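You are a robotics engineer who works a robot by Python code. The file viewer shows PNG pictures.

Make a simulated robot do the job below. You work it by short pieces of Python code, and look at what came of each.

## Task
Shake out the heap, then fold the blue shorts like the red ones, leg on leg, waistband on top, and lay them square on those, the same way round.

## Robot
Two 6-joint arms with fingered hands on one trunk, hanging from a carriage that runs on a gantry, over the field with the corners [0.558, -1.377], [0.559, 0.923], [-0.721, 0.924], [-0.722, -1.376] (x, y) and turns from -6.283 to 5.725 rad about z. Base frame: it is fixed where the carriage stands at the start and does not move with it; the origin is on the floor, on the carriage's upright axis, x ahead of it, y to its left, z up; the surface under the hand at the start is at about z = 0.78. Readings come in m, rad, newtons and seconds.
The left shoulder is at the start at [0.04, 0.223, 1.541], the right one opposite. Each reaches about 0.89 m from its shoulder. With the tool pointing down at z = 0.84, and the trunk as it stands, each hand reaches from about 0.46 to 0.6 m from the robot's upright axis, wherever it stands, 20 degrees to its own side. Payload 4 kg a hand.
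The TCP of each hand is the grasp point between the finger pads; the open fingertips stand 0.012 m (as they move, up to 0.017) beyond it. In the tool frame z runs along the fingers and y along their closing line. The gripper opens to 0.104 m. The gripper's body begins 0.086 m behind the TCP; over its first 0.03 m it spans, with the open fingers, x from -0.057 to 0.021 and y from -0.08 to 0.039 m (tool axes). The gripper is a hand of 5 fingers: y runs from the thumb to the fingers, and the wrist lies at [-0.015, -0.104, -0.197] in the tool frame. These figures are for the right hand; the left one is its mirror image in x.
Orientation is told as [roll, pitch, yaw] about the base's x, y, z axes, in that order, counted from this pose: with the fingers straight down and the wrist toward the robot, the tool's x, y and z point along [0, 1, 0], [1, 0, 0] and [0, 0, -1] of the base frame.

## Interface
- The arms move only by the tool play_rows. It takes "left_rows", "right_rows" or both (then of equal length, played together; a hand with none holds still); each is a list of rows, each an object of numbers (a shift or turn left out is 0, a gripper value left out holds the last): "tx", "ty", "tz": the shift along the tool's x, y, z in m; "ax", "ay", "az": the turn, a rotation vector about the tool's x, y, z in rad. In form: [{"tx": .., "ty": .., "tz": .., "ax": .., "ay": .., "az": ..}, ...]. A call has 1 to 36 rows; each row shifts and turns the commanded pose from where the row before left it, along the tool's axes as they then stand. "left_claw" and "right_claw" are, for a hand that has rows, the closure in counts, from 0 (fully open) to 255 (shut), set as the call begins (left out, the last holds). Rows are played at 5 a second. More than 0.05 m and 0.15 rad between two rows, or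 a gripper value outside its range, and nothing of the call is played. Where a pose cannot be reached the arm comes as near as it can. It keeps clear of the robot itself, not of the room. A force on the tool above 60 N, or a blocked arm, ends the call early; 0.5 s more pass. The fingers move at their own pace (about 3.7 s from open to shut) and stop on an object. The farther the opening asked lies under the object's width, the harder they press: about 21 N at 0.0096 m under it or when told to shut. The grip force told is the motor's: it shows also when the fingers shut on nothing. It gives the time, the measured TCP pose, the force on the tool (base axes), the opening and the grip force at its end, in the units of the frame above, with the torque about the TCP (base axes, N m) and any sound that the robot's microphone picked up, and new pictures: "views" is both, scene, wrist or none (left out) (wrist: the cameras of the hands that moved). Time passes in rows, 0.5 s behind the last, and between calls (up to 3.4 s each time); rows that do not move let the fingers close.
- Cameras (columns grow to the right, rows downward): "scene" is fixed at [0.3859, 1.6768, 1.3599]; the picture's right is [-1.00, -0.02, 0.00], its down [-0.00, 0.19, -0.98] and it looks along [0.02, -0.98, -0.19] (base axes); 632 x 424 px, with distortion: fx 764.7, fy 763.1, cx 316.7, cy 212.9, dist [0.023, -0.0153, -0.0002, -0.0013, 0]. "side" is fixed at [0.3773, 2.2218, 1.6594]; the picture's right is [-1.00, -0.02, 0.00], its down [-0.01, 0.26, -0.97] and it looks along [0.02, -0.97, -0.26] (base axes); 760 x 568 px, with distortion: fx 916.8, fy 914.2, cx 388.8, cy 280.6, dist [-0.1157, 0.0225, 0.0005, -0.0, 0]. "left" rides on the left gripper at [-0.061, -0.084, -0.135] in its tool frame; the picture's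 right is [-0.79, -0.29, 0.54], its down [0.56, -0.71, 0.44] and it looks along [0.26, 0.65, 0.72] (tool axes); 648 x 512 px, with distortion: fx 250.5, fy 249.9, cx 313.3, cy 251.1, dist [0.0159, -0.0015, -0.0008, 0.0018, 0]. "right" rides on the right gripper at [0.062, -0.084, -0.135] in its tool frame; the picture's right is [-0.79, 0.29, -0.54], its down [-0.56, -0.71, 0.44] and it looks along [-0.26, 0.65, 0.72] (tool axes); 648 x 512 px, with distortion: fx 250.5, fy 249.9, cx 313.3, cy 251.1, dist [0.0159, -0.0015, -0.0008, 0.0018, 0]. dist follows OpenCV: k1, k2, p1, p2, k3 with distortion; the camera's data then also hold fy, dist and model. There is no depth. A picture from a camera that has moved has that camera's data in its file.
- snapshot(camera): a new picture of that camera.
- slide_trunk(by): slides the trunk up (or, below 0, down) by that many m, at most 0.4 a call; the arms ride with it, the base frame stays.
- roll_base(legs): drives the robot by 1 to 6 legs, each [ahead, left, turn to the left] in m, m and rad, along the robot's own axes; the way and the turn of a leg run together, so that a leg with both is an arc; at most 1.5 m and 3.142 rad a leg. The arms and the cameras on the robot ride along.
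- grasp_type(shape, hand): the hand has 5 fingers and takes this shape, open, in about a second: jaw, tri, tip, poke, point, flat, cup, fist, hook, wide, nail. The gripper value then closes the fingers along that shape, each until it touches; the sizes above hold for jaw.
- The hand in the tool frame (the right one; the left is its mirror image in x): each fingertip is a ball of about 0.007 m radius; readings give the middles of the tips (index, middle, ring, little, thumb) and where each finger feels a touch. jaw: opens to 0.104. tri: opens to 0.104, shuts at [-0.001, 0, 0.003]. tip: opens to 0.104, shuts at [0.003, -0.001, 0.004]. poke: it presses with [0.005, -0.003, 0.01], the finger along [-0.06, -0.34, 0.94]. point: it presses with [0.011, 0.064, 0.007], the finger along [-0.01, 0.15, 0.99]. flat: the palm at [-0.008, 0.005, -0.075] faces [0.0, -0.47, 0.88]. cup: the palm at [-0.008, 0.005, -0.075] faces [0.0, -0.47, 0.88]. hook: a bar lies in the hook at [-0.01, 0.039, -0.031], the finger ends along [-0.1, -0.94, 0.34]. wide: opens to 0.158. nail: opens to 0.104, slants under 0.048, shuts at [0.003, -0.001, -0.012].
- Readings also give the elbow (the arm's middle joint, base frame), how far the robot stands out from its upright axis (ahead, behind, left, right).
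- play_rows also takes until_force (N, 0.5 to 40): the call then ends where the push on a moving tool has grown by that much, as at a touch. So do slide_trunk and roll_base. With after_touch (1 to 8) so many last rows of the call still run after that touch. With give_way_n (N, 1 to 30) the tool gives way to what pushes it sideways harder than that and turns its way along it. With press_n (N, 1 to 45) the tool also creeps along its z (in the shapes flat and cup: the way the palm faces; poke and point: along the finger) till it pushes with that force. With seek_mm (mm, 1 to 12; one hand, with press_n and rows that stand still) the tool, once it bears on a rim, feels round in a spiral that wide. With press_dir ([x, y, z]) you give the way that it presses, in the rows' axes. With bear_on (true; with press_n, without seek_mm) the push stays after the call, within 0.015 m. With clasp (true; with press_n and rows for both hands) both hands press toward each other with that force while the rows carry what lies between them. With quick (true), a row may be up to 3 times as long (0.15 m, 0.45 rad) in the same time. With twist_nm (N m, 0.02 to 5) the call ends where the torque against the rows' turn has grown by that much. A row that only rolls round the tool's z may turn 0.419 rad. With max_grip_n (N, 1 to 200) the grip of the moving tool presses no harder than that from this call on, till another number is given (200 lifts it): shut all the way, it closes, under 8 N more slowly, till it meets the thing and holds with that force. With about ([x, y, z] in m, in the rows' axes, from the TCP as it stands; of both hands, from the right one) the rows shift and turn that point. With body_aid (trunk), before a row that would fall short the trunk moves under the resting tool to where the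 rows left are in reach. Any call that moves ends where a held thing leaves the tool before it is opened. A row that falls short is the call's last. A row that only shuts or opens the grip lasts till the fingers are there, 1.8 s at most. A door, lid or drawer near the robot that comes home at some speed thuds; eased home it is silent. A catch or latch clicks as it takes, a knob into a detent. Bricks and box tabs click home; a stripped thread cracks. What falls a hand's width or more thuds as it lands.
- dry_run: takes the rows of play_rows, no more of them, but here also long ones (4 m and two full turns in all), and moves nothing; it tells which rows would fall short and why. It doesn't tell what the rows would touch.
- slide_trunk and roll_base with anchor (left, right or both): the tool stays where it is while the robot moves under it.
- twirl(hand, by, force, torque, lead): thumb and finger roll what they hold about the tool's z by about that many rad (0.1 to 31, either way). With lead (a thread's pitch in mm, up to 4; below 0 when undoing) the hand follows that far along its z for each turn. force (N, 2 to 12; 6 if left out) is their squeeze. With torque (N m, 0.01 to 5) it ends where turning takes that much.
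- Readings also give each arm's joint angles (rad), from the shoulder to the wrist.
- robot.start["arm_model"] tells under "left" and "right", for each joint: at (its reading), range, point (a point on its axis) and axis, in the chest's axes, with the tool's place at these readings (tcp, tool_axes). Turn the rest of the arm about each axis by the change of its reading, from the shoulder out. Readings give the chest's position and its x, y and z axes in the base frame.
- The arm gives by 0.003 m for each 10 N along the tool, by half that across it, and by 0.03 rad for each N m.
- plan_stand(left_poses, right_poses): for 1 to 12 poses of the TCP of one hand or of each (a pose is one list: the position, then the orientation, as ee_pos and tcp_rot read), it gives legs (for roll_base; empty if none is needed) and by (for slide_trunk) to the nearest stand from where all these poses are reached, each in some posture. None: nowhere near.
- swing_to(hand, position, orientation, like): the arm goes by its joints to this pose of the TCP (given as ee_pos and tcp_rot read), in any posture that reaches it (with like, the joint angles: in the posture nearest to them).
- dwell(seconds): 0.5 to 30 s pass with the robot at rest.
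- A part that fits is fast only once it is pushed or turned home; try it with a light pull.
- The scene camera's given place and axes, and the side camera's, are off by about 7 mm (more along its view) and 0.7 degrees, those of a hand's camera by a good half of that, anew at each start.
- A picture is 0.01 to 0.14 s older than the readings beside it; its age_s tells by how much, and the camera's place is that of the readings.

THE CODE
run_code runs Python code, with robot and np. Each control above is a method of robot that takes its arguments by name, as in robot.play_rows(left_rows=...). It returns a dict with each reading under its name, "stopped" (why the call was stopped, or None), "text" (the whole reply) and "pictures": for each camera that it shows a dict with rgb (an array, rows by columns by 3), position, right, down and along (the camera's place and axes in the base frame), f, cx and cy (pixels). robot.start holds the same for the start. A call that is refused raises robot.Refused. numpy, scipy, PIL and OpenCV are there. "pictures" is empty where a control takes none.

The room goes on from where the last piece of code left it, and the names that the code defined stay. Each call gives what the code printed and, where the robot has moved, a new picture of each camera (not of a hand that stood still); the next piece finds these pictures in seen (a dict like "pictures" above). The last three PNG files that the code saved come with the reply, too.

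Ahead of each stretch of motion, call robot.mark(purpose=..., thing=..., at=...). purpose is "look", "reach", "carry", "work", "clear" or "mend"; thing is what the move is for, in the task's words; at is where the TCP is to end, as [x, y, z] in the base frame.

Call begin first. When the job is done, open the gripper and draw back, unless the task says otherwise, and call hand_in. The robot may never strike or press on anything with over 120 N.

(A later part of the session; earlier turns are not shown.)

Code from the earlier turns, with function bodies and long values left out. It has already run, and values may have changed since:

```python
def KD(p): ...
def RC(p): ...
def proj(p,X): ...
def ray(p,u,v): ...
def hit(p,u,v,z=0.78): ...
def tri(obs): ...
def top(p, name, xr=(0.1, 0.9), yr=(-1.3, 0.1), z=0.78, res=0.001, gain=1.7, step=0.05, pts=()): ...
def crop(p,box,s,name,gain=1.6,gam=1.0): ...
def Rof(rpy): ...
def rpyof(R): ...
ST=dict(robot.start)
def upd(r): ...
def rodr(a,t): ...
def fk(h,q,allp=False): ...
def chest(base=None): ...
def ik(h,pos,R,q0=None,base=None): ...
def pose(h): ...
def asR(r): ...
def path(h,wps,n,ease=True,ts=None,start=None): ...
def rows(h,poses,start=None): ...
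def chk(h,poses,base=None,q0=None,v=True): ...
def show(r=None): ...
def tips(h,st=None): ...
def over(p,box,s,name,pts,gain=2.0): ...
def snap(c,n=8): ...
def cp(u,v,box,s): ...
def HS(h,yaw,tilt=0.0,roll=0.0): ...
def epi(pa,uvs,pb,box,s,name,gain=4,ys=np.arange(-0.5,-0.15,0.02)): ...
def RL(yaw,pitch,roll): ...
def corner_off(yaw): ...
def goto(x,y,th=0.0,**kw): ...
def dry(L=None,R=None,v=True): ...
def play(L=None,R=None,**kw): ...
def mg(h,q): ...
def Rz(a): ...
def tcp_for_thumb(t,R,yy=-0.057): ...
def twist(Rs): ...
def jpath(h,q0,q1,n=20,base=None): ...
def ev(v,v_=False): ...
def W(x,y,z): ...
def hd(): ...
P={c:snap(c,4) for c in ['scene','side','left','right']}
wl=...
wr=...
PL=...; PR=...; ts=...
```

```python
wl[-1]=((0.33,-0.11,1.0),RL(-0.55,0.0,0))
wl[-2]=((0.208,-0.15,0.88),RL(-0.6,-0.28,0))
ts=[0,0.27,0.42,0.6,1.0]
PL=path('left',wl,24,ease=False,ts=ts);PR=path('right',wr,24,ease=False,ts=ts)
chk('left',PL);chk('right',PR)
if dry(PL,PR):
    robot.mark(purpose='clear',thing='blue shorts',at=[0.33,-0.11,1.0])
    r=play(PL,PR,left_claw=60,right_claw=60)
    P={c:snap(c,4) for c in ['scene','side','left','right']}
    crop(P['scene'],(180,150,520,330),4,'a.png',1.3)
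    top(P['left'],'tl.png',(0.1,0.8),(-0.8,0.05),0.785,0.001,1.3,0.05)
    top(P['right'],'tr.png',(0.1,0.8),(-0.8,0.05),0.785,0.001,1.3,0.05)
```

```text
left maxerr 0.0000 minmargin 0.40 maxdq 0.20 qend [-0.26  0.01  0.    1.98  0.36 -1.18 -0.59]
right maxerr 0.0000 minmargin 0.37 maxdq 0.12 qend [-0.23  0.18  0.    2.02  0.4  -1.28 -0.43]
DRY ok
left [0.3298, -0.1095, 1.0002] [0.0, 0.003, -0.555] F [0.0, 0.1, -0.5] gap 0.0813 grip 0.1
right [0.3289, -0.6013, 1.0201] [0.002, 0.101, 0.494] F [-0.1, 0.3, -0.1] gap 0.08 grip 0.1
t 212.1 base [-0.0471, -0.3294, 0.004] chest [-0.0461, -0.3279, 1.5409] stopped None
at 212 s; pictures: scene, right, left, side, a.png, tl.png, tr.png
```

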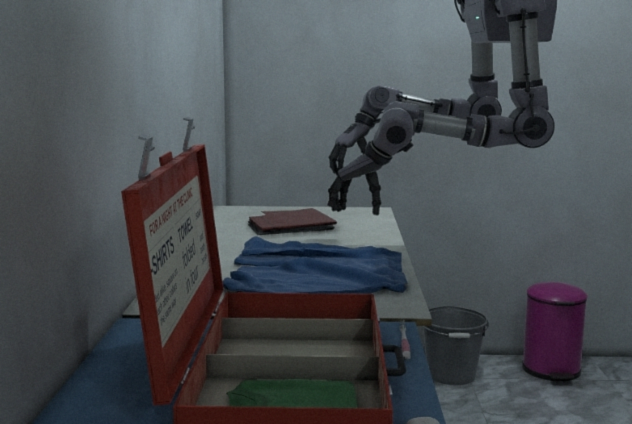

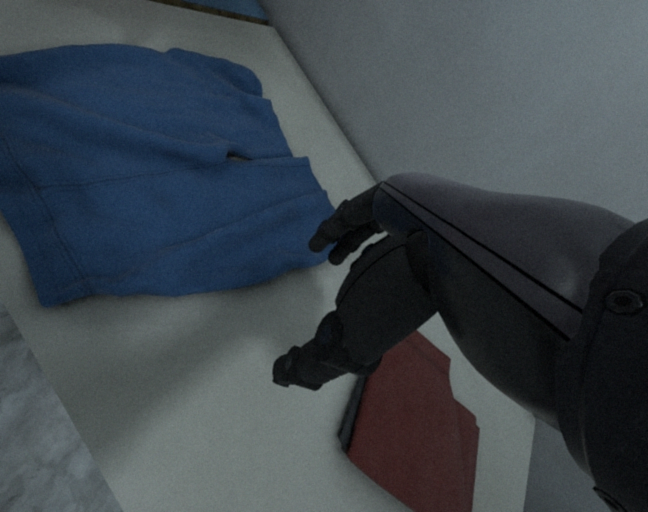

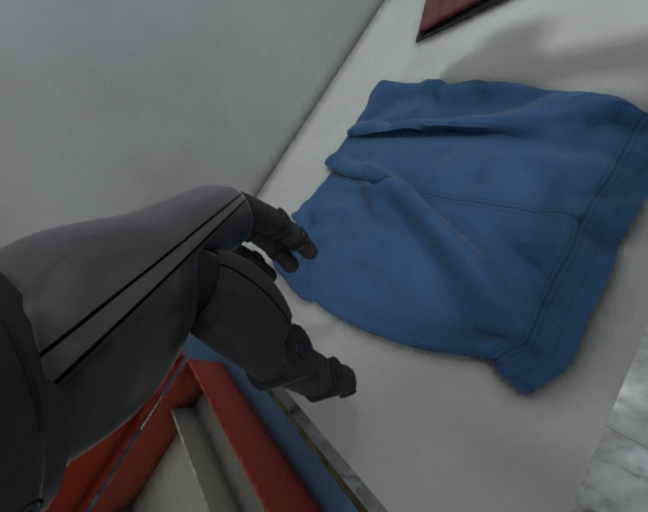

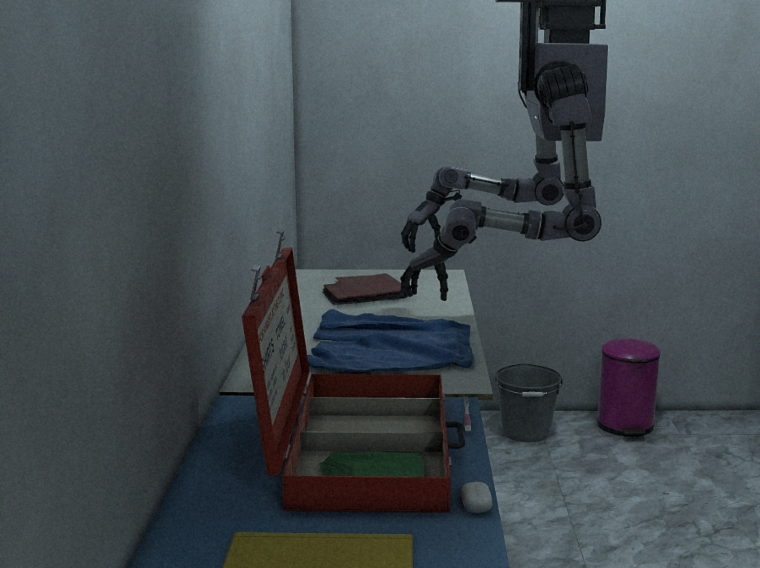

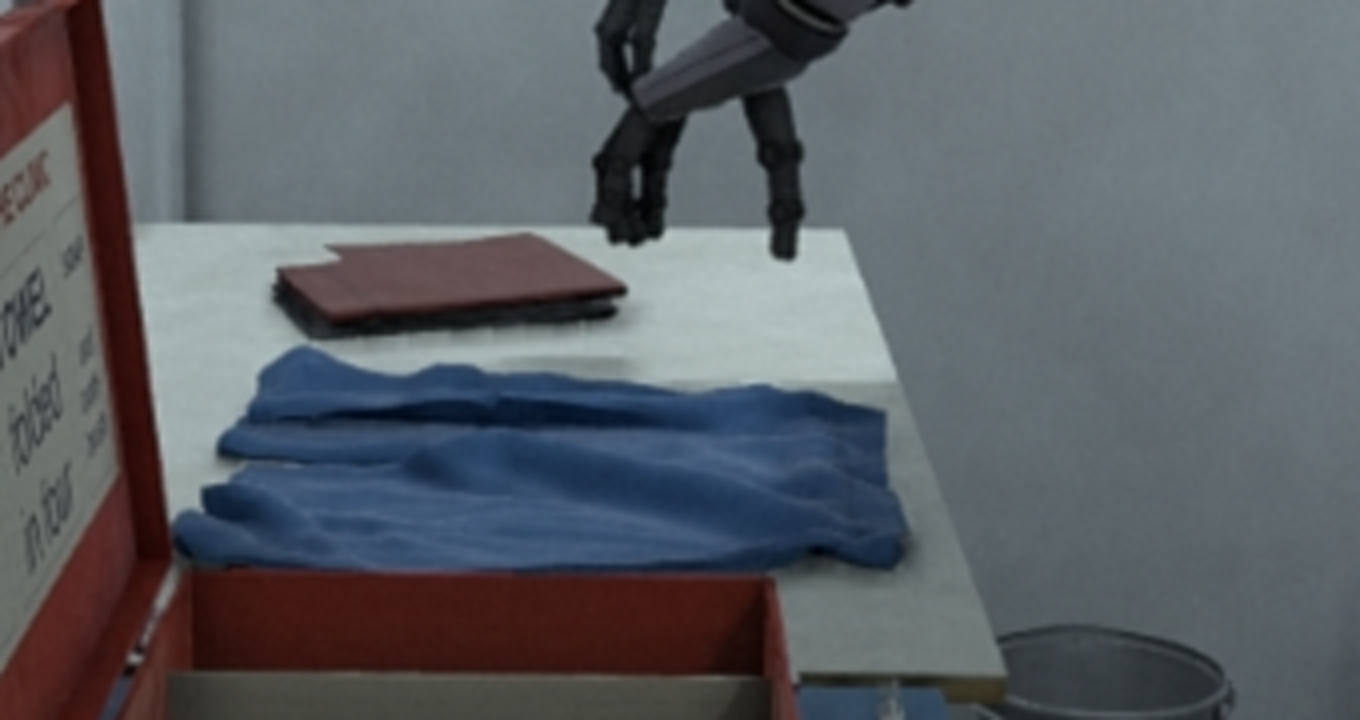

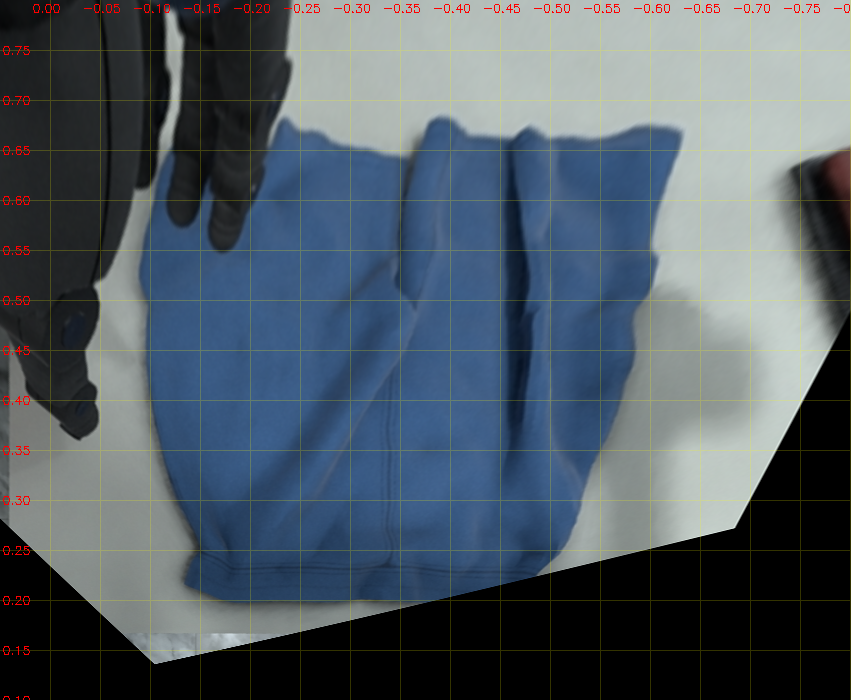

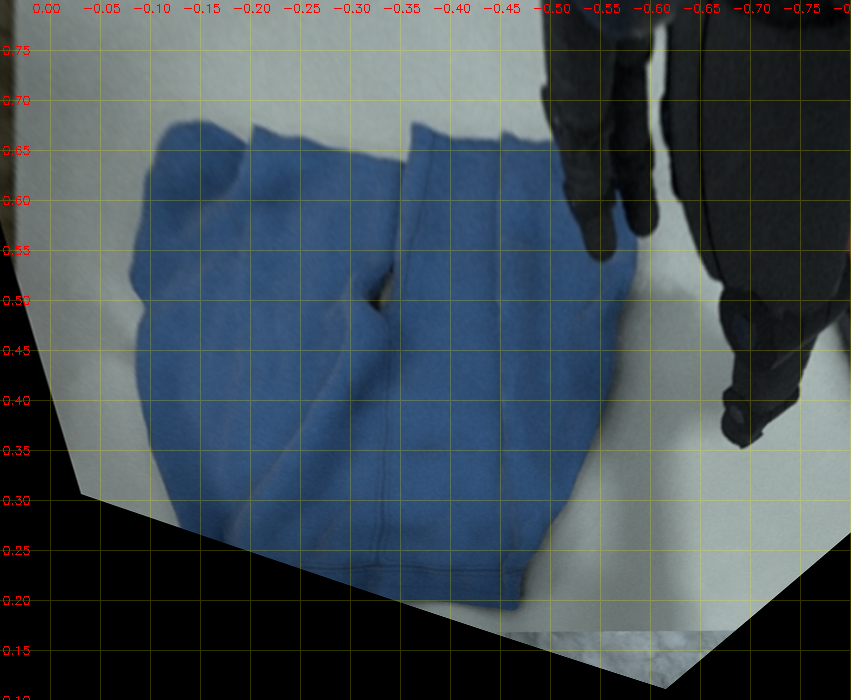

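```python
P={c:snap(c,12) for c in ['scene','side','left','right']}
P1=P
crop(P['left'],(260,50,648,420),3.5,'l.png',1.9)
crop(P['right'],(0,20,360,330),4,'r.png',2.2)
crop(P['side'],(290,295,490,385),7,'b.png',1.8)
```

```text
at 212 s; pictures: l.png, r.png, b.png
```

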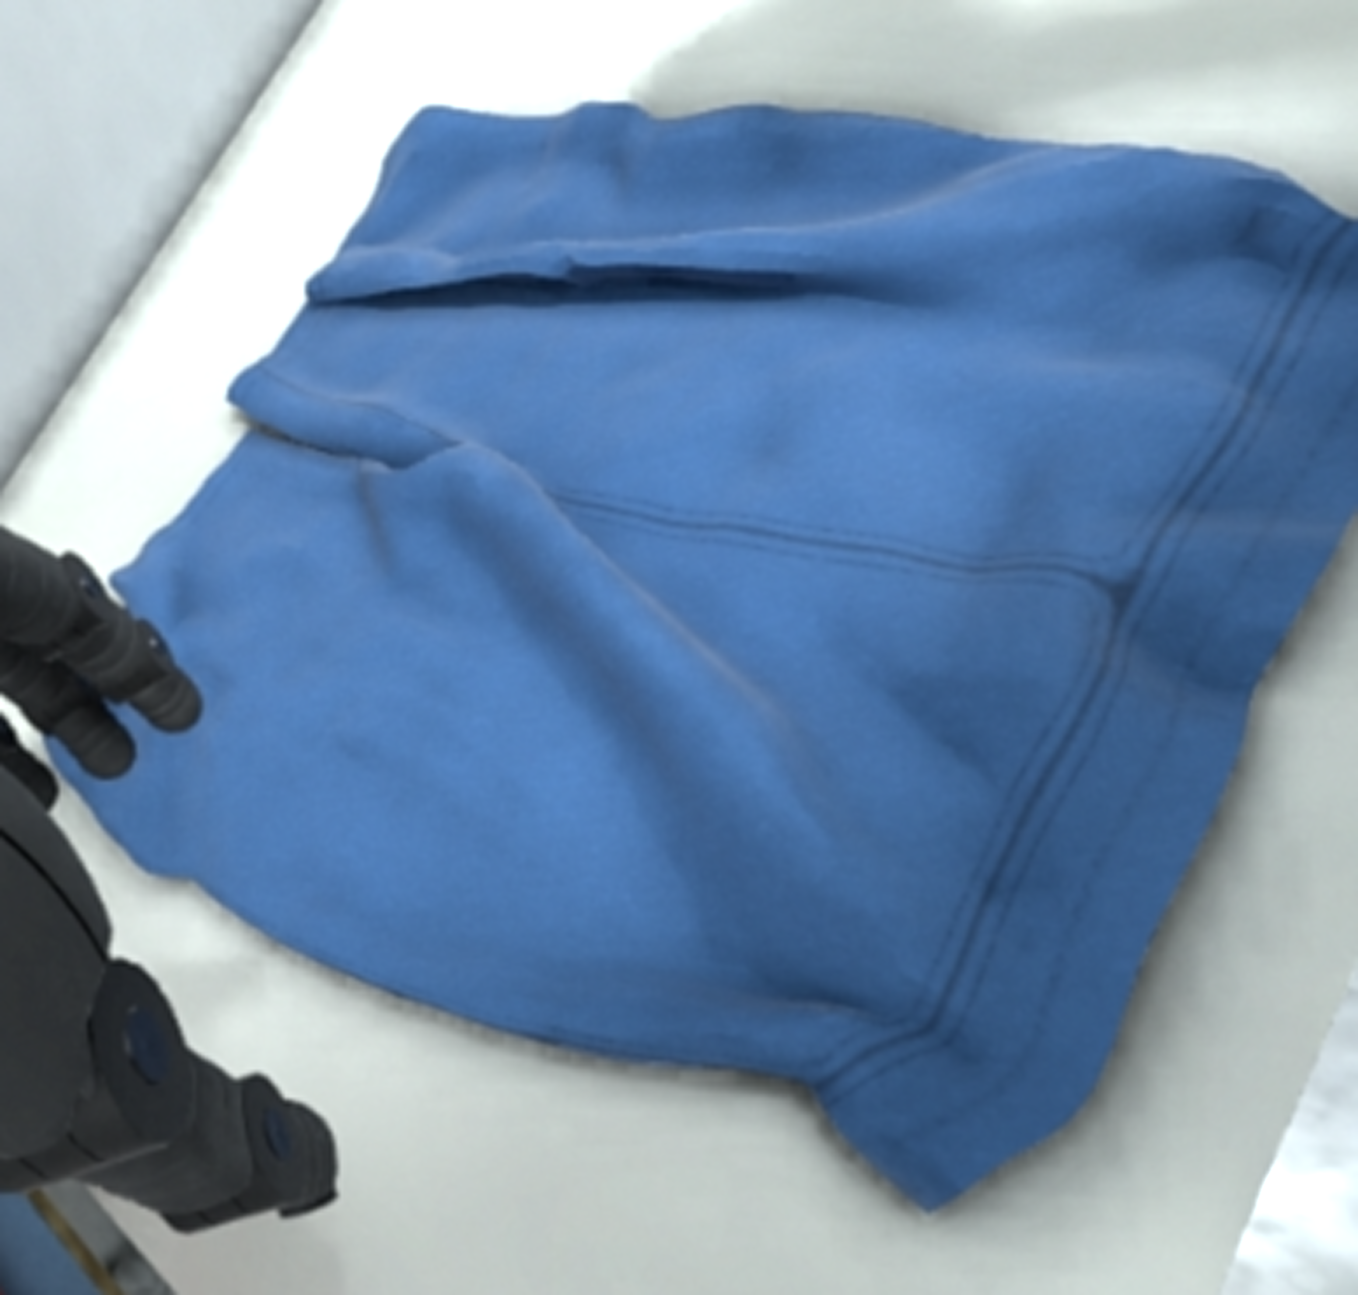

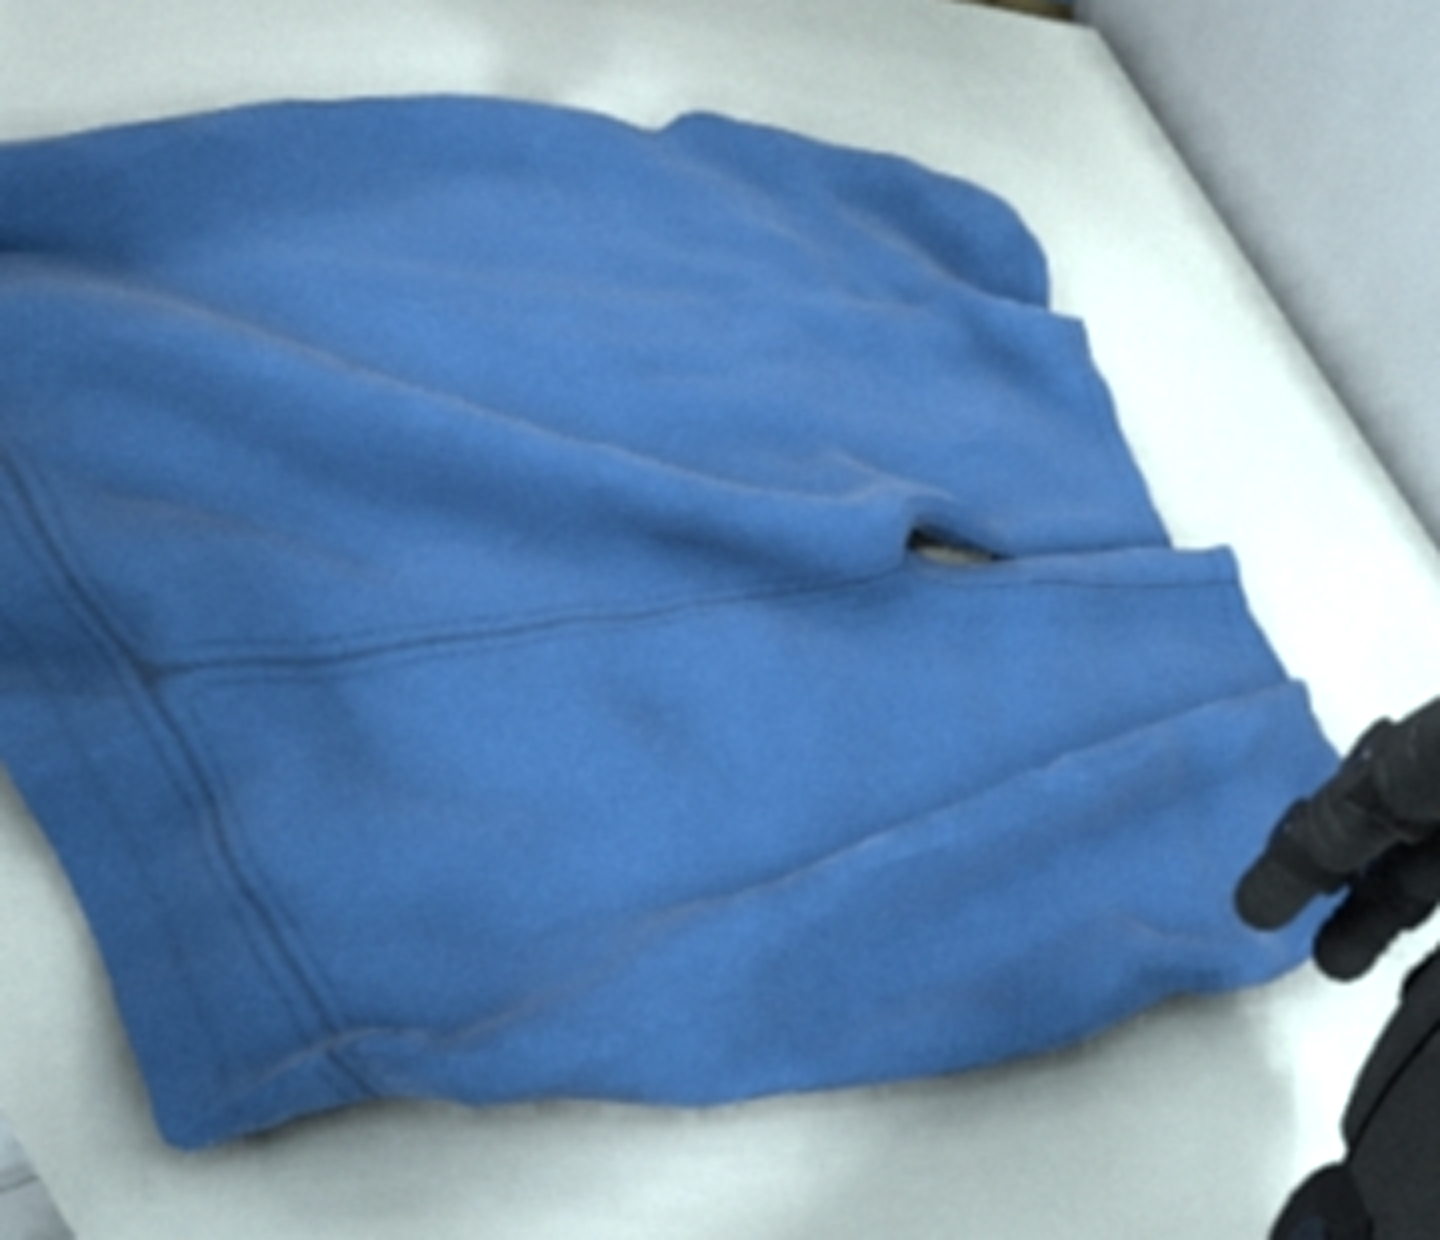

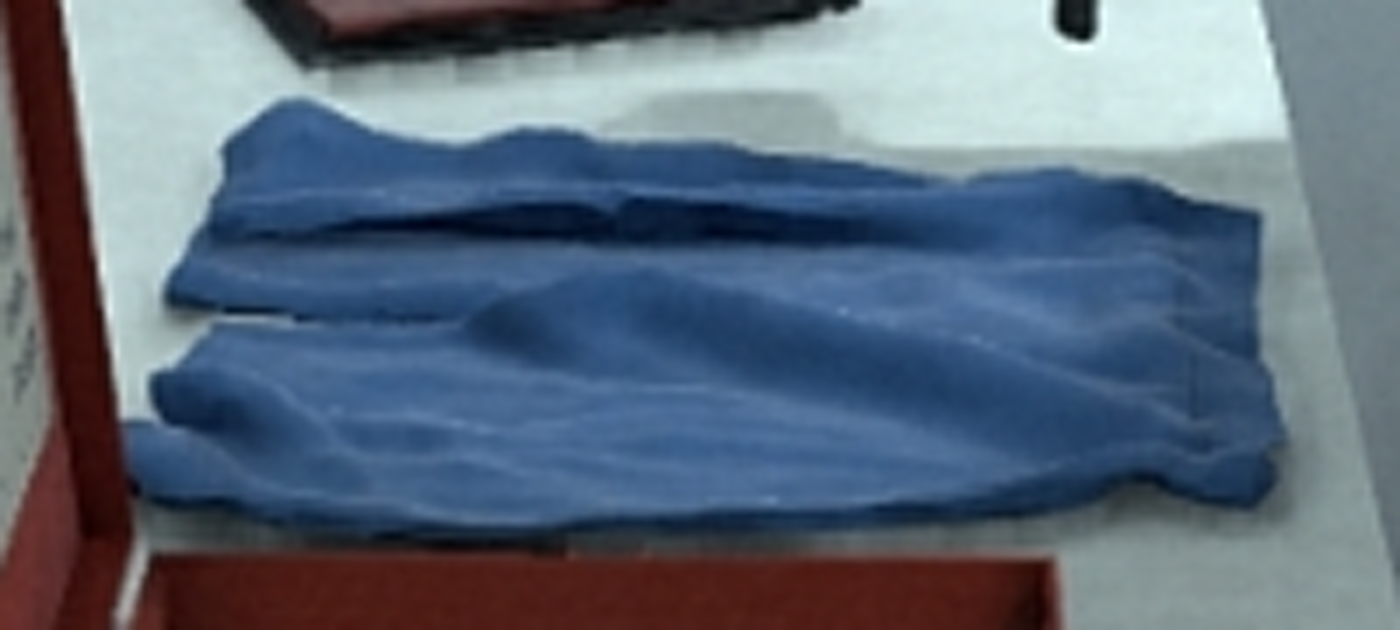

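```python
def cpp(u,v,box,s): return (box[0]+u/s, box[1]+v/s)
bl=(260,50);br=(0,20);bs=(290,295)
print('Lcorner',tri([(P['left'],*cpp(930,1210,bl,3.5)),(P['side'],*cpp(1262,505,bs,7))]))
print('Lband',tri([(P['left'],*cpp(812,1090,bl,3.5)),(P['side'],*cpp(1160,485,bs,7))]))
print('Rcorner',tri([(P['right'],*cpp(175,1148,br,4)),(P['side'],*cpp(1260,213,bs,7))]))
print('centre',tri([(P['right'],*cpp(150,672,br,4)),(P['left'],*cpp(1120,592,bl,3.5))]))
print('Rinnerhem',tri([(P['right'],*cpp(1232,548,br,4)),(P['left'],*cpp(230,398,bl,3.5))]))
print('pleat hem',tri([(P['right'],*cpp(1300,682,br,4)),(P['left'],*cpp(310,295,bl,3.5))]))
print('Rhem',tri([(P['side'],*cpp(295,100,bs,7)),(P['left'],*cpp(430,108,bl,3.5))]))
for z in (0.785,0.795,0.805):
    print(z,hit(P['left'],*cpp(930,1210,bl,3.5),z),hit(P['left'],*cpp(812,1090,bl,3.5),z),hit(P['right'],*cpp(175,1148,br,4),z),hit(P['right'],*cpp(385,1098,br,4),z))
print([k for k in ST.keys()])
print(r['text'][:3000])
p,R=pose('left');print((tips('left')-p)@R)
```

```text
Lcorner (array([ 0.212, -0.134,  0.784]), [array([4.7, 2.9]), array([-1.3,  0. ])])
Lband (array([ 0.248, -0.148,  0.787]), [array([0.6, 0.4]), array([-0.2,  0. ])])
Rcorner (array([ 0.191, -0.469,  0.796]), [array([-2.7,  0.9]), array([-0.6,  0.1])])
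centre (array([ 0.236, -0.332,  0.792]), [array([-0.9,  0.1]), array([-1.1, -0.1])])
Rinnerhem (array([ 0.664, -0.372,  0.796]), [array([-0.7,  0.6]), array([-0.8, -0.5])])
pleat hem (array([ 0.652, -0.458,  0.795]), [array([-0.8,  0.6]), array([-0.8, -0.5])])
Rhem (array([ 0.623, -0.586,  0.812]), [array([-0.1, -0.3]), array([0.3, 0.5])])
0.785 [ 0.216 -0.134  0.785] [ 0.249 -0.149  0.785] [ 0.191 -0.466  0.785] [ 0.233 -0.475  0.785]
0.795 [ 0.216 -0.134  0.795] [ 0.248 -0.148  0.795] [ 0.193 -0.469  0.795] [ 0.233 -0.478  0.795]
0.805 [ 0.216 -0.133  0.805] [ 0.248 -0.147  0.805] [ 0.194 -0.472  0.805] [ 0.233 -0.481  0.805]
['stopped', 'text', 'time_s', 'left_ee_pos', 'left_tcp_rot', 'left_wrist_force', 'left_ft_torque', 'left_finger_gap', 'left_grip_force', 'left_shape', 'left_fingertips', 'left_joint angles', 'left_elbow', 'right_ee_pos', 'right_tcp_rot', 'right_wrist_force', 'right_ft_torque', 'right_finger_gap', 'right_grip_force', 'right_shape', 'right_fingertips', 'right_joint angles', 'right_elbow', 'trunk travel left (down, up)', 'robot x, y, heading', 'stands out', 'chest position', 'chest axes', 'pictures', 'arm_model', "left joints allow a turn about the tool's z of", 'left_mean force', 'right_mean force', "right joints allow a turn about the tool's z of", 'right hand out of reach, approached as far as the arm can', 'cut short', 'right_touch']
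time_s: 212.1
left_ee_pos: [0.3298, -0.1095, 1.0002]
left_tcp_rot: [0.0, 0.003, -0.555]
left_wrist_force: [0.0, 0.1, -0.5]
left_ft_torque: [-0.03, -0.04, 0.01]
left_finger_gap: 0.0813
left_grip_force: 0.1
left_shape: jaw
left_fingertips: [[-0.0096, 0.0466, 0.0042], [0.0105, 0.0467, 0.0036], [0.0303, 0.0457, -0.0001], [0.0518, 0.0438, -0.0132], [-0.0007, -0.0478, 0.0031]]
left_joint angles: [-0.253, 0.014, 0.0, 1.983, 0.361, -1.183, -0.593]
left_elbow: [-0.064, -0.1, 1.2]
right_ee_pos: [0.3289, -0.6013, 1.0201]
right_tcp_rot: [0.002, 0.101, 0.494]
right_wrist_force: [-0.1, 0.3, -0.1]
right_ft_torque: [-0.04, -0.02, -0.03]
right_finger_gap: 0.08
right_grip_force: 0.1
right_shape: jaw
right_fingertips: [[0.0103, 0.0465, 0.0045], [-0.0096, 0.0476, 0.0039], [-0.0298, 0.0469, -0.0004], [-0.0516, 0.0438, -0.0135], [0.0008, -0.0486, 0.0026]]
right_joint angles: [-0.23, 0.185, 0.0, 2.019, 0.403, -1.281, -0.419]
right_elbow: [-0.053, -0.614, 1.205]
left joints allow a turn about the tool's z of: [1.396, -0.524]
right joints allow a turn about the tool's z of: [0.873, -1.396]
trunk travel left (down, up): [-0.714, 0.086]
robot x, y, heading: [-0.0471, -0.3294, 0.004]
stands out: [0.46, 0.09, 0.33, 0.37]
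chest position: [-0.0461, -0.3279, 1.5409]
chest axes: [[1.0, 0.0023, 0.0], [-0.0023, 1.0, 0.0], [0.0, 0.0, 1.0]]
[[-0.01   0.047  0.004]
 [ 0.011  0.047  0.004]
 [ 0.03   0.046 -0.   ]
 [ 0.052  0.044 -0.013]
 [-0.001 -0.048  0.003]]
at 212 s; pictures: none, as the robot has not moved
```

```python
def ttool(h): 
    return np.array(ST[h+'_fingertips'])
def fsplit(h):
    p,R=pose(h);F=np.array(ST[h+'_wrist_force']);T=np.array(ST[h+'_ft_torque'])
    print(h,'F',F,'T',T,'Ttool',np.round(T@R,3),'touch',ST.get(h+'_touch'),'tips',np.round(tips(h),4).tolist())
RLp=RL(-0.6,-0.1,0)
wl=[((0.25,-0.14,0.90),RL(-0.6,-0.07,0)),((0.222,-0.151,0.83),RLp),((0.221,-0.151,0.803),RLp)]
wr=[((0.26,-0.54,0.95),RL(0.55,0.0,0)),((0.22,-0.50,0.90),RL(0.6,-0.05,0)),((0.21,-0.49,0.88),RL(0.6,-0.08,0))]
PL=path('left',wl,14);PR=path('right',wr,14)
chk('left',PL);chk('right',PR)
if dry(PL,PR):
    robot.mark(purpose='reach',thing='blue shorts waistband',at=[0.221,-0.151,0.795])
    r=play(PL,PR,left_claw=140,right_claw=140)
    fsplit('left')
    P={c:snap(c,6) for c in ['left','right']}
    crop(P['left'],(200,150,500,420),4,'l.png',1.8)
    crop(P['right'],(100,100,450,450),3.5,'r.png',2.0)
```

```text
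left maxerr 0.0000 minmargin 0.36 maxdq 0.07 qend [-0.37 -0.02  0.    1.42  0.8  -0.55 -1.21]
right maxerr 0.0000 minmargin 0.30 maxdq 0.05 qend [-0.53 -0.1   0.    1.77  0.53 -0.72 -0.98]
DRY ok
left [0.2221, -0.1512, 0.8028] [0.003, -0.101, -0.595] F [0.3, 0.2, -0.6] gap 0.047 grip 0.2
right [0.2097, -0.4904, 0.8793] [0.0, -0.079, 0.602] F [0.3, -0.1, -0.3] gap 0.0467 grip 0.1
t 215.4 base [-0.0471, -0.3295, 0.004] chest [-0.046, -0.328, 1.5409] stopped None
left F [ 0.3  0.2 -0.6] T [-0.06 -0.01 -0.01] Ttool [-0.042 -0.045  0.005] touch None tips [[0.2427, -0.1754, 0.8018], [0.254, -0.1601, 0.8018], [0.2633, -0.1449, 0.8054], [0.2749, -0.1272, 0.8184], [0.1964, -0.134, 0.7975]]
at 215 s; pictures: scene, right, left, side, l.png, r.png
```

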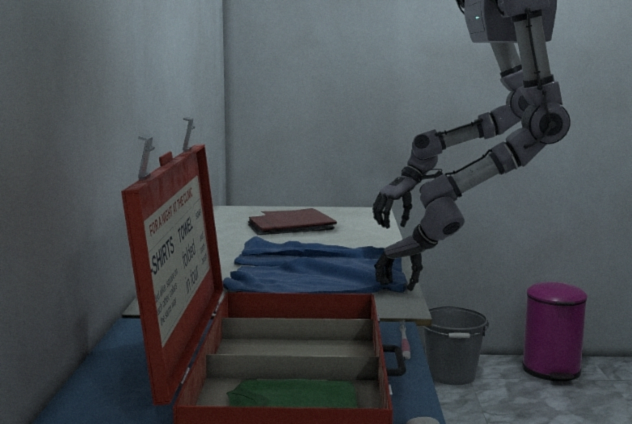

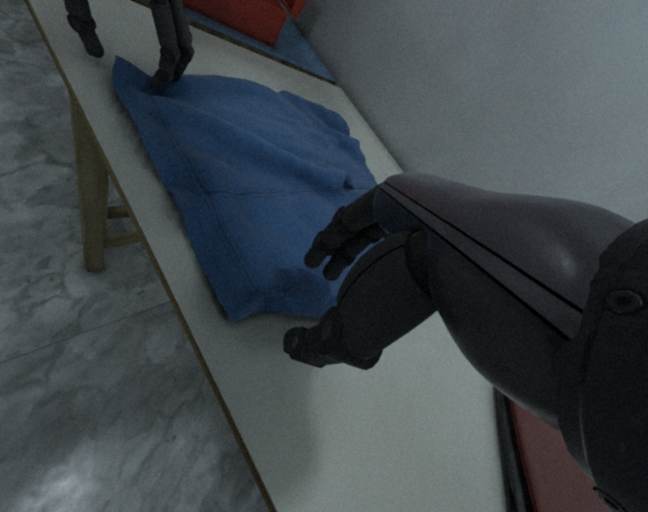

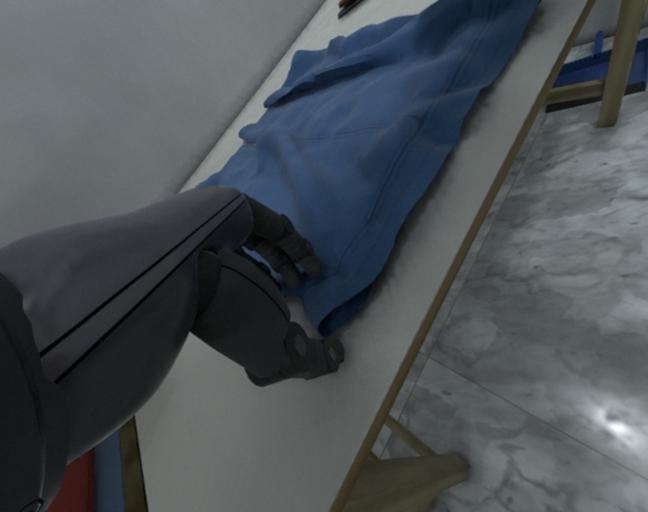

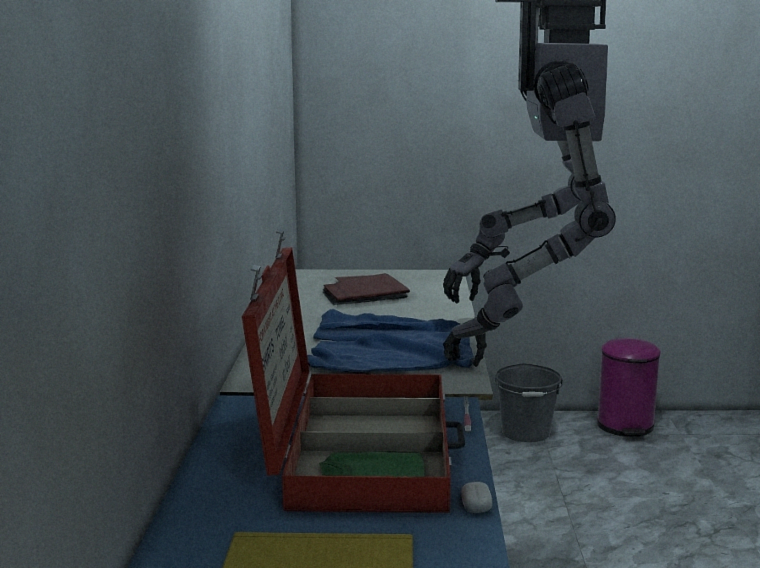

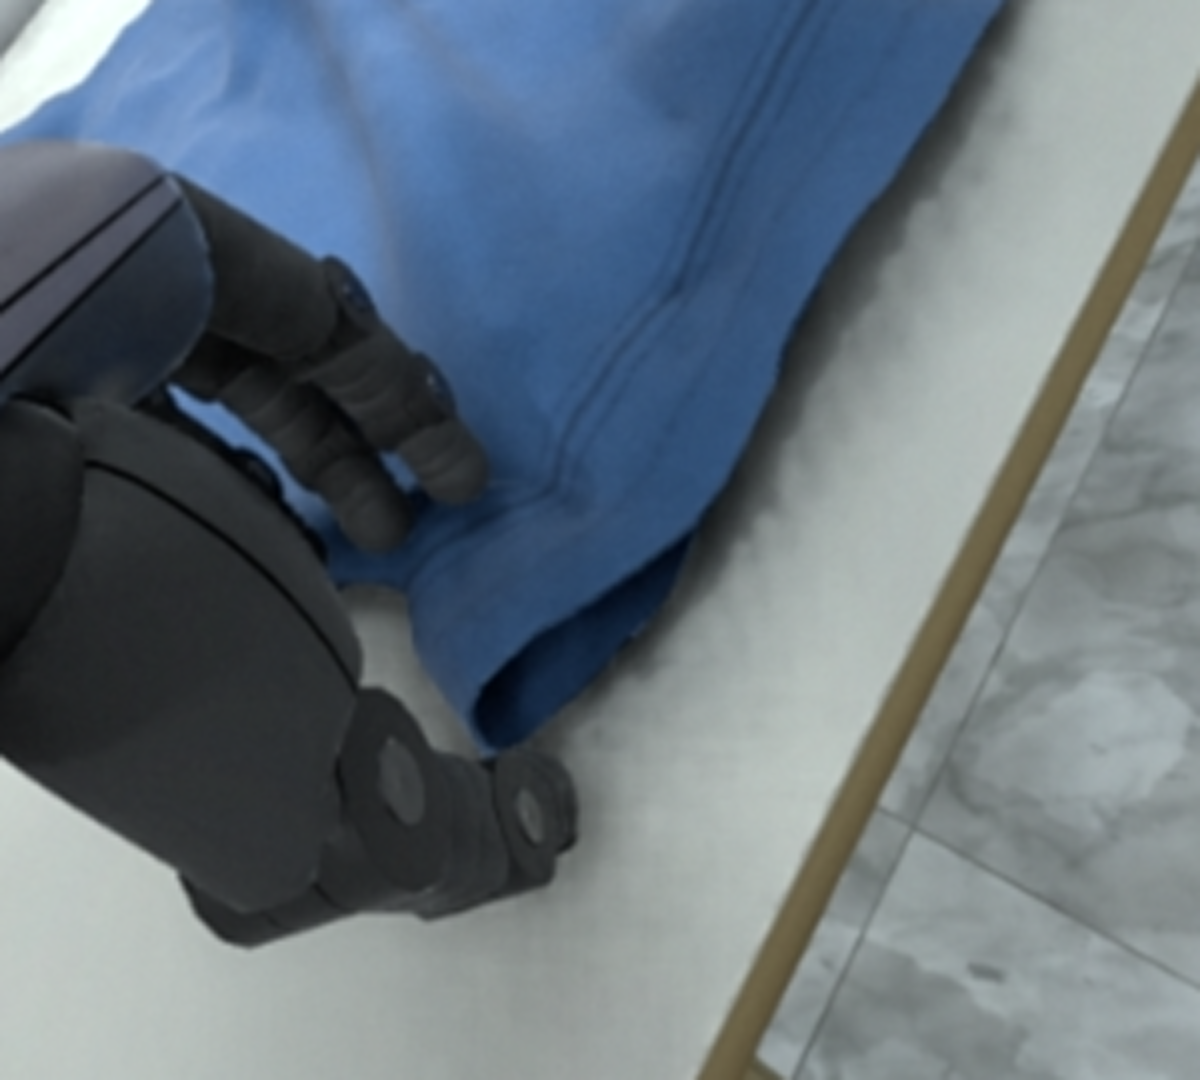

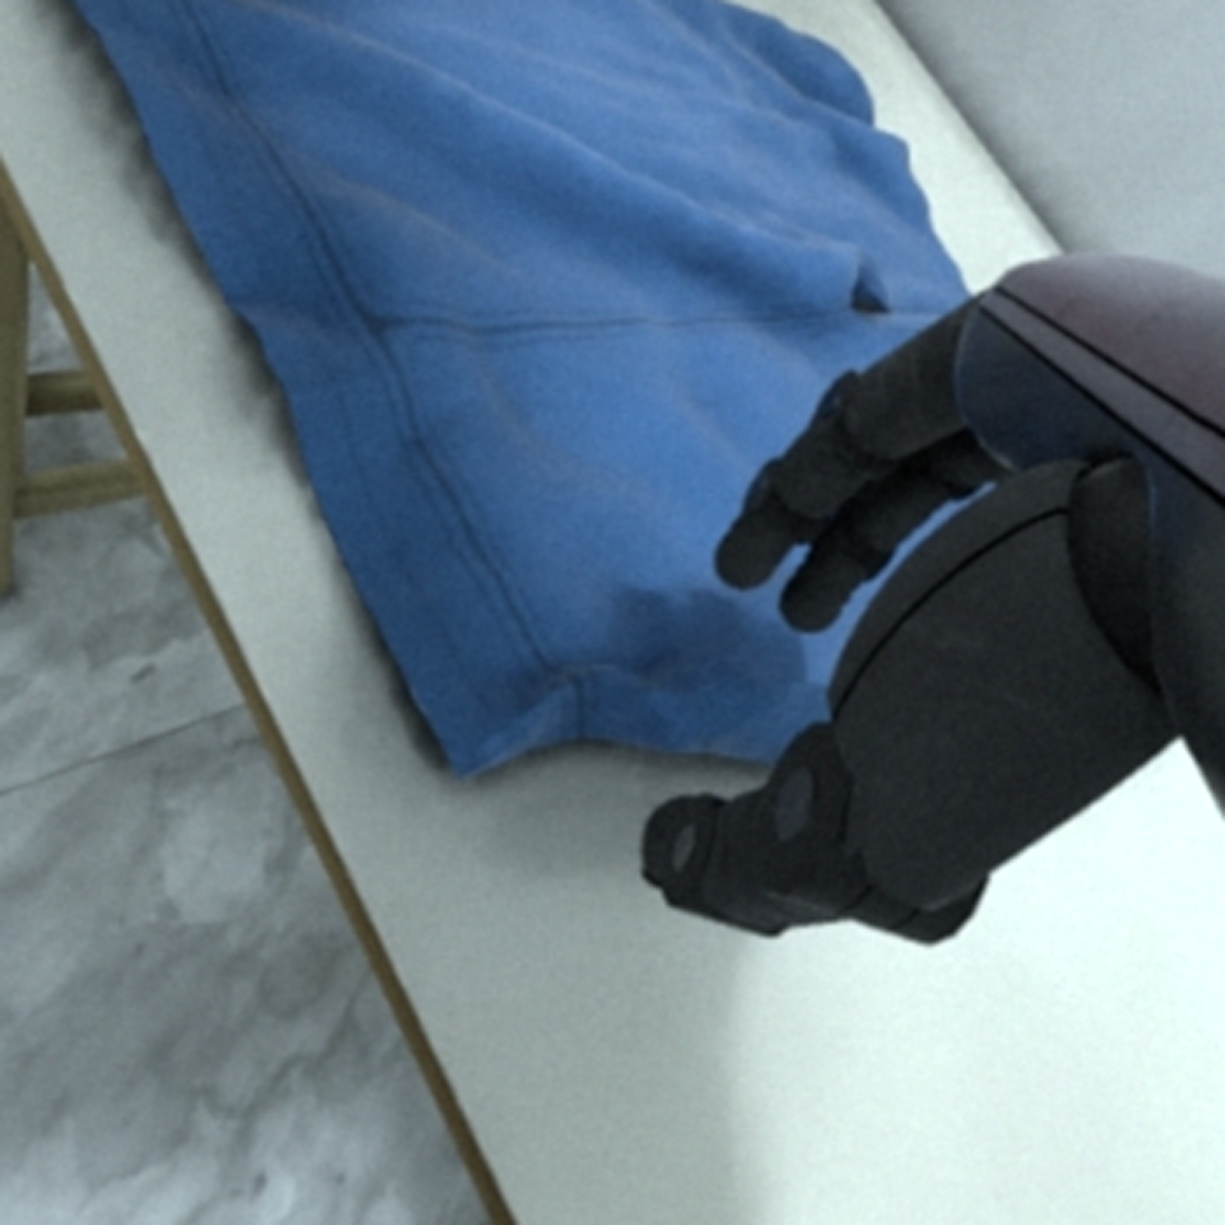

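```python
PL=path('left',[((0.2205,-0.156,0.797),RL(-0.55,-0.1,0))],2)
PL=PL+[PL[-1]]*4
r=play(PL,None,press_n=7)
fsplit('left')
print([l for l in r['text'].split('\n') if 'touch' in l or 'press' in l or 'mean' in l])
P={c:snap(c,6) for c in ['left','right']}
crop(P['left'],(200,150,500,420),4,'l.png',1.8)
crop(P['right'],(40,0,240,130),6,'r.png',2.4)
```

```text
left [0.221, -0.1545, 0.7954] [-0.002, -0.096, -0.552] F [-1.4, 1.2, 8.4] gap 0.047 grip 0.1
right [0.2099, -0.4894, 0.8797] [0.002, -0.079, 0.6] F [0.2, 0.0, -0.2] gap 0.0467 grip 0.2
t 216.9 base [-0.0471, -0.3295, 0.004] chest [-0.046, -0.3277, 1.5409] stopped None
left F [-1.4  1.2  8.4] T [0.1  0.2  0.02] Ttool [ 0.223 -0.018 -0.022] touch [None, None, None, None, [-0.0024, -0.0356, 0.0119]] tips [[0.2426, -0.1778, 0.7942], [0.2533, -0.1621, 0.7942], [0.2619, -0.1465, 0.7977], [0.2728, -0.1283, 0.8106], [0.1944, -0.1381, 0.7899]]
['left_mean force: [-0.98, 1.51, 8.74]', 'left_touch: [-, -, -, -, [-0.0024, -0.0356, 0.0119]]', 'right_mean force: [0.16, 0.07, -0.15]']
at 217 s; pictures: scene, left, side, l.png, r.png
```

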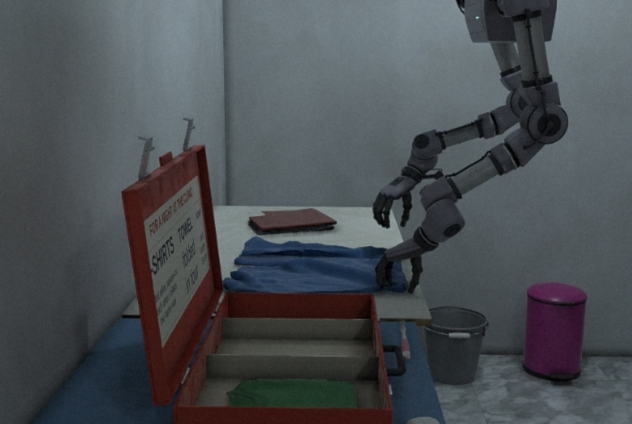

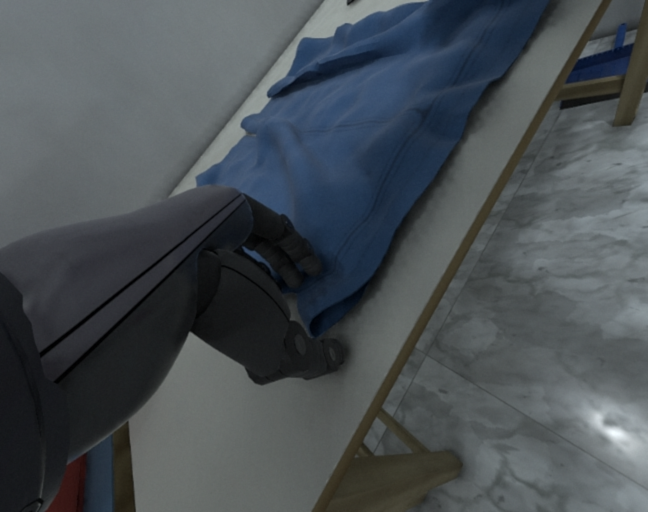

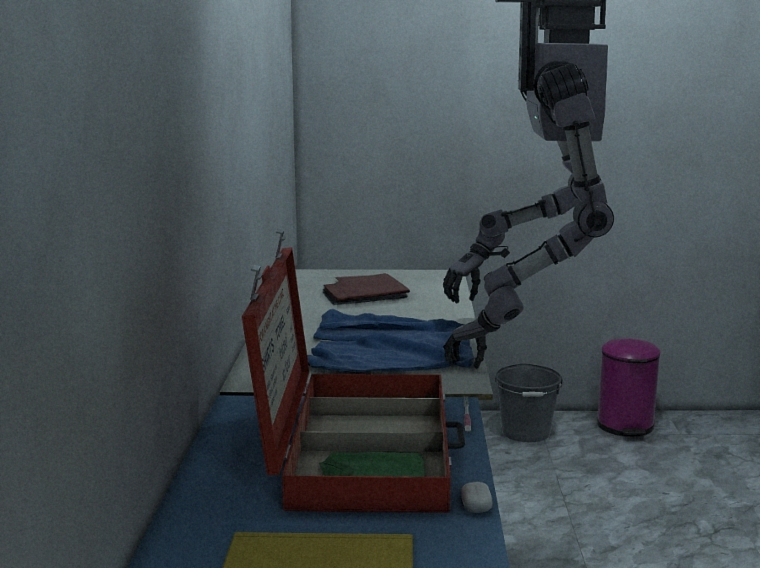

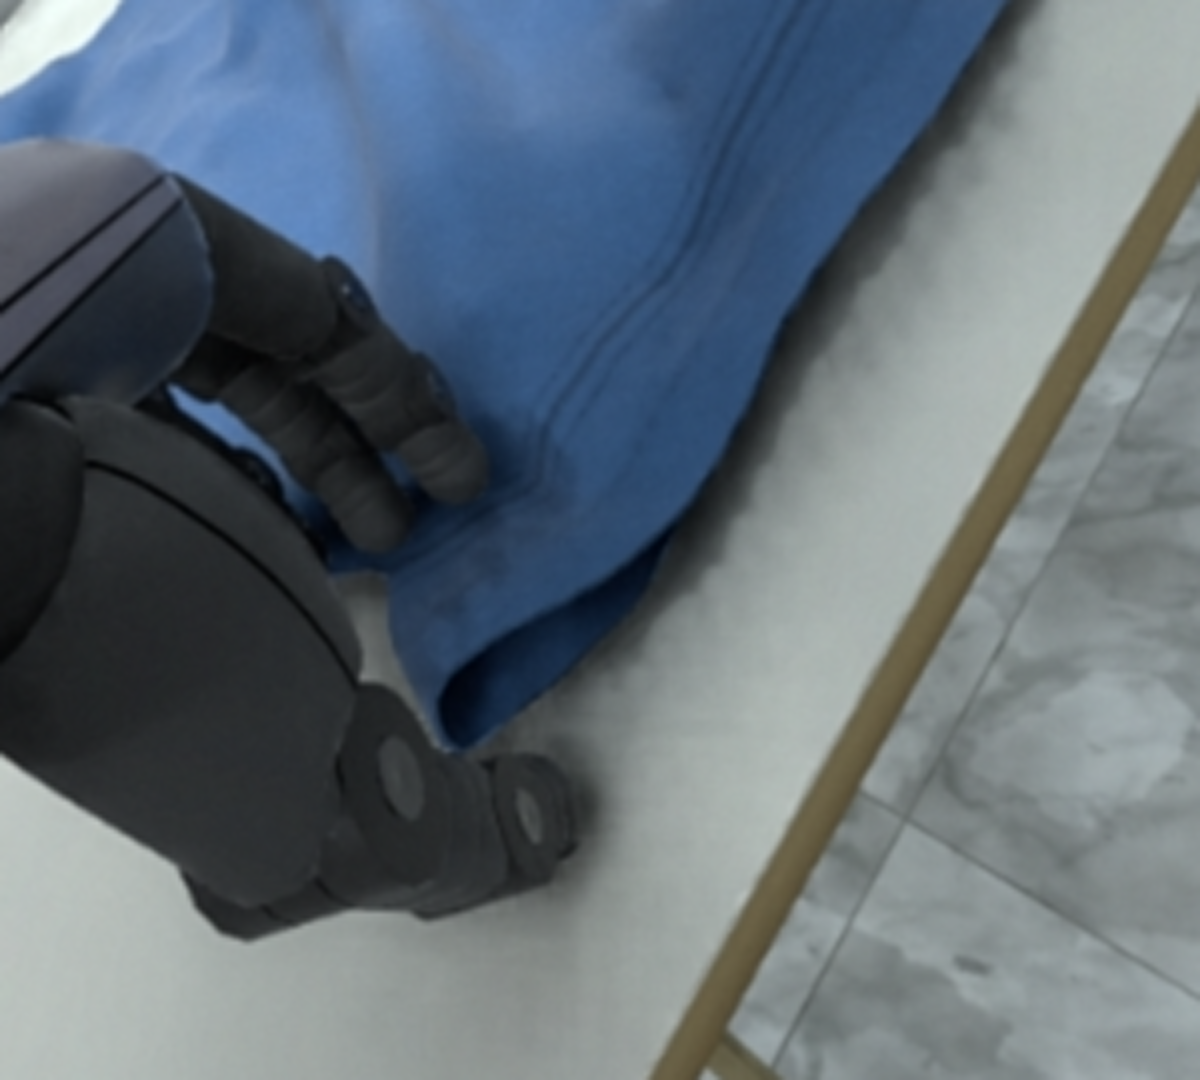

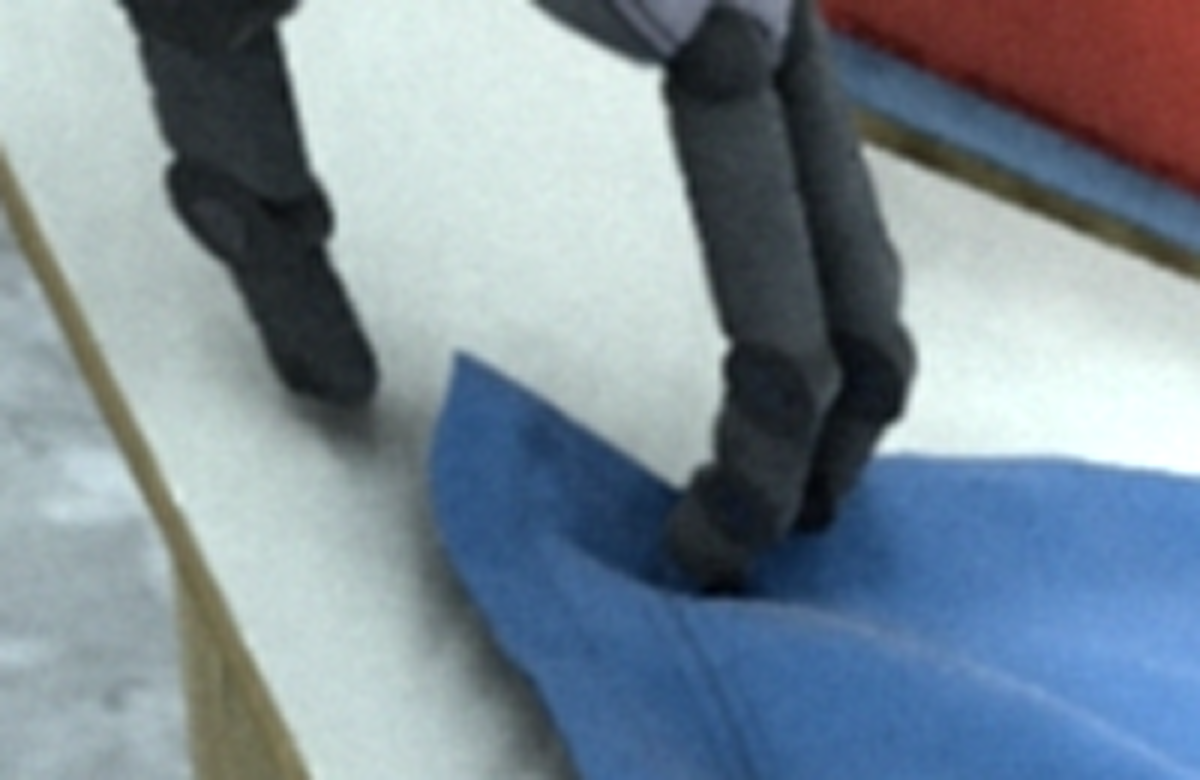

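```python
p,R=pose('left')
PL=path('left',[(p+[0,0,-0.0019],RL(-0.55,-0.04,0))],2)
PL=PL+[PL[-1]]*2
robot.mark(purpose='reach',thing='blue shorts waistband',at=[0.233,-0.162,0.793])
r=play(PL,None,press_n=7)
fsplit('left')
p,R=pose('left')
d=np.array([np.cos(-0.55),np.sin(-0.55),0])
PL=path('left',[(p+d*0.014+[0,0,0.0],RL(-0.55,-0.15,0))],9,ease=False)
PL=PL+[PL[-1]]*3
r=play(PL,None,press_n=6,left_claw=255)
fsplit('left')
P={c:snap(c,6) for c in ['left','right']}
crop(P['left'],(200,150,500,420),4,'l.png',1.8)
crop(P['right'],(40,0,240,130),6,'r.png',2.4)
```

```text
left [0.2208, -0.155, 0.7934] [0.0, -0.04, -0.551] F [-0.2, 1.2, 5.6] gap 0.046 grip 0.1
right [0.2099, -0.4895, 0.8796] [0.002, -0.079, 0.6] F [0.2, 0.1, -0.2] gap 0.0467 grip 0.1
t 218.2 base [-0.0471, -0.3295, 0.004] chest [-0.046, -0.3278, 1.5409] stopped None
left F [-0.2  1.2  5.6] T [0.04 0.06 0.  ] Ttool [0.072 0.003 0.   ] touch [None, None, None, None, [-0.0035, -0.0344, 0.0115]] tips [[0.2424, -0.1782, 0.7905], [0.253, -0.1625, 0.7905], [0.2618, -0.147, 0.794], [0.2733, -0.1292, 0.807], [0.1945, -0.139, 0.7893]]
left [0.2318, -0.1632, 0.7951] [-0.002, -0.157, -0.546] F [-0.7, -0.1, 3.1] gap 0.0 grip 20.4
right [0.2099, -0.4899, 0.8798] [0.002, -0.079, 0.6] F [0.0, 0.0, -0.3] gap 0.0467 grip 0.2
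t 220.8 base [-0.047, -0.3295, 0.004] chest [-0.046, -0.3279, 1.5408] stopped None
left F [-0.7 -0.1  3.1] T [ 0.03 -0.07  0.05] Ttool [-0.044  0.069 -0.04 ] touch [None, None, None, None, [-0.0023, -0.0169, 0.0134]] tips [[0.2309, -0.1695, 0.792], [0.2396, -0.1562, 0.7899], [0.2446, -0.141, 0.7952], [0.2543, -0.126, 0.8066], [0.2223, -0.1564, 0.7901]]
at 221 s; pictures: scene, left, side, l.png, r.png
```

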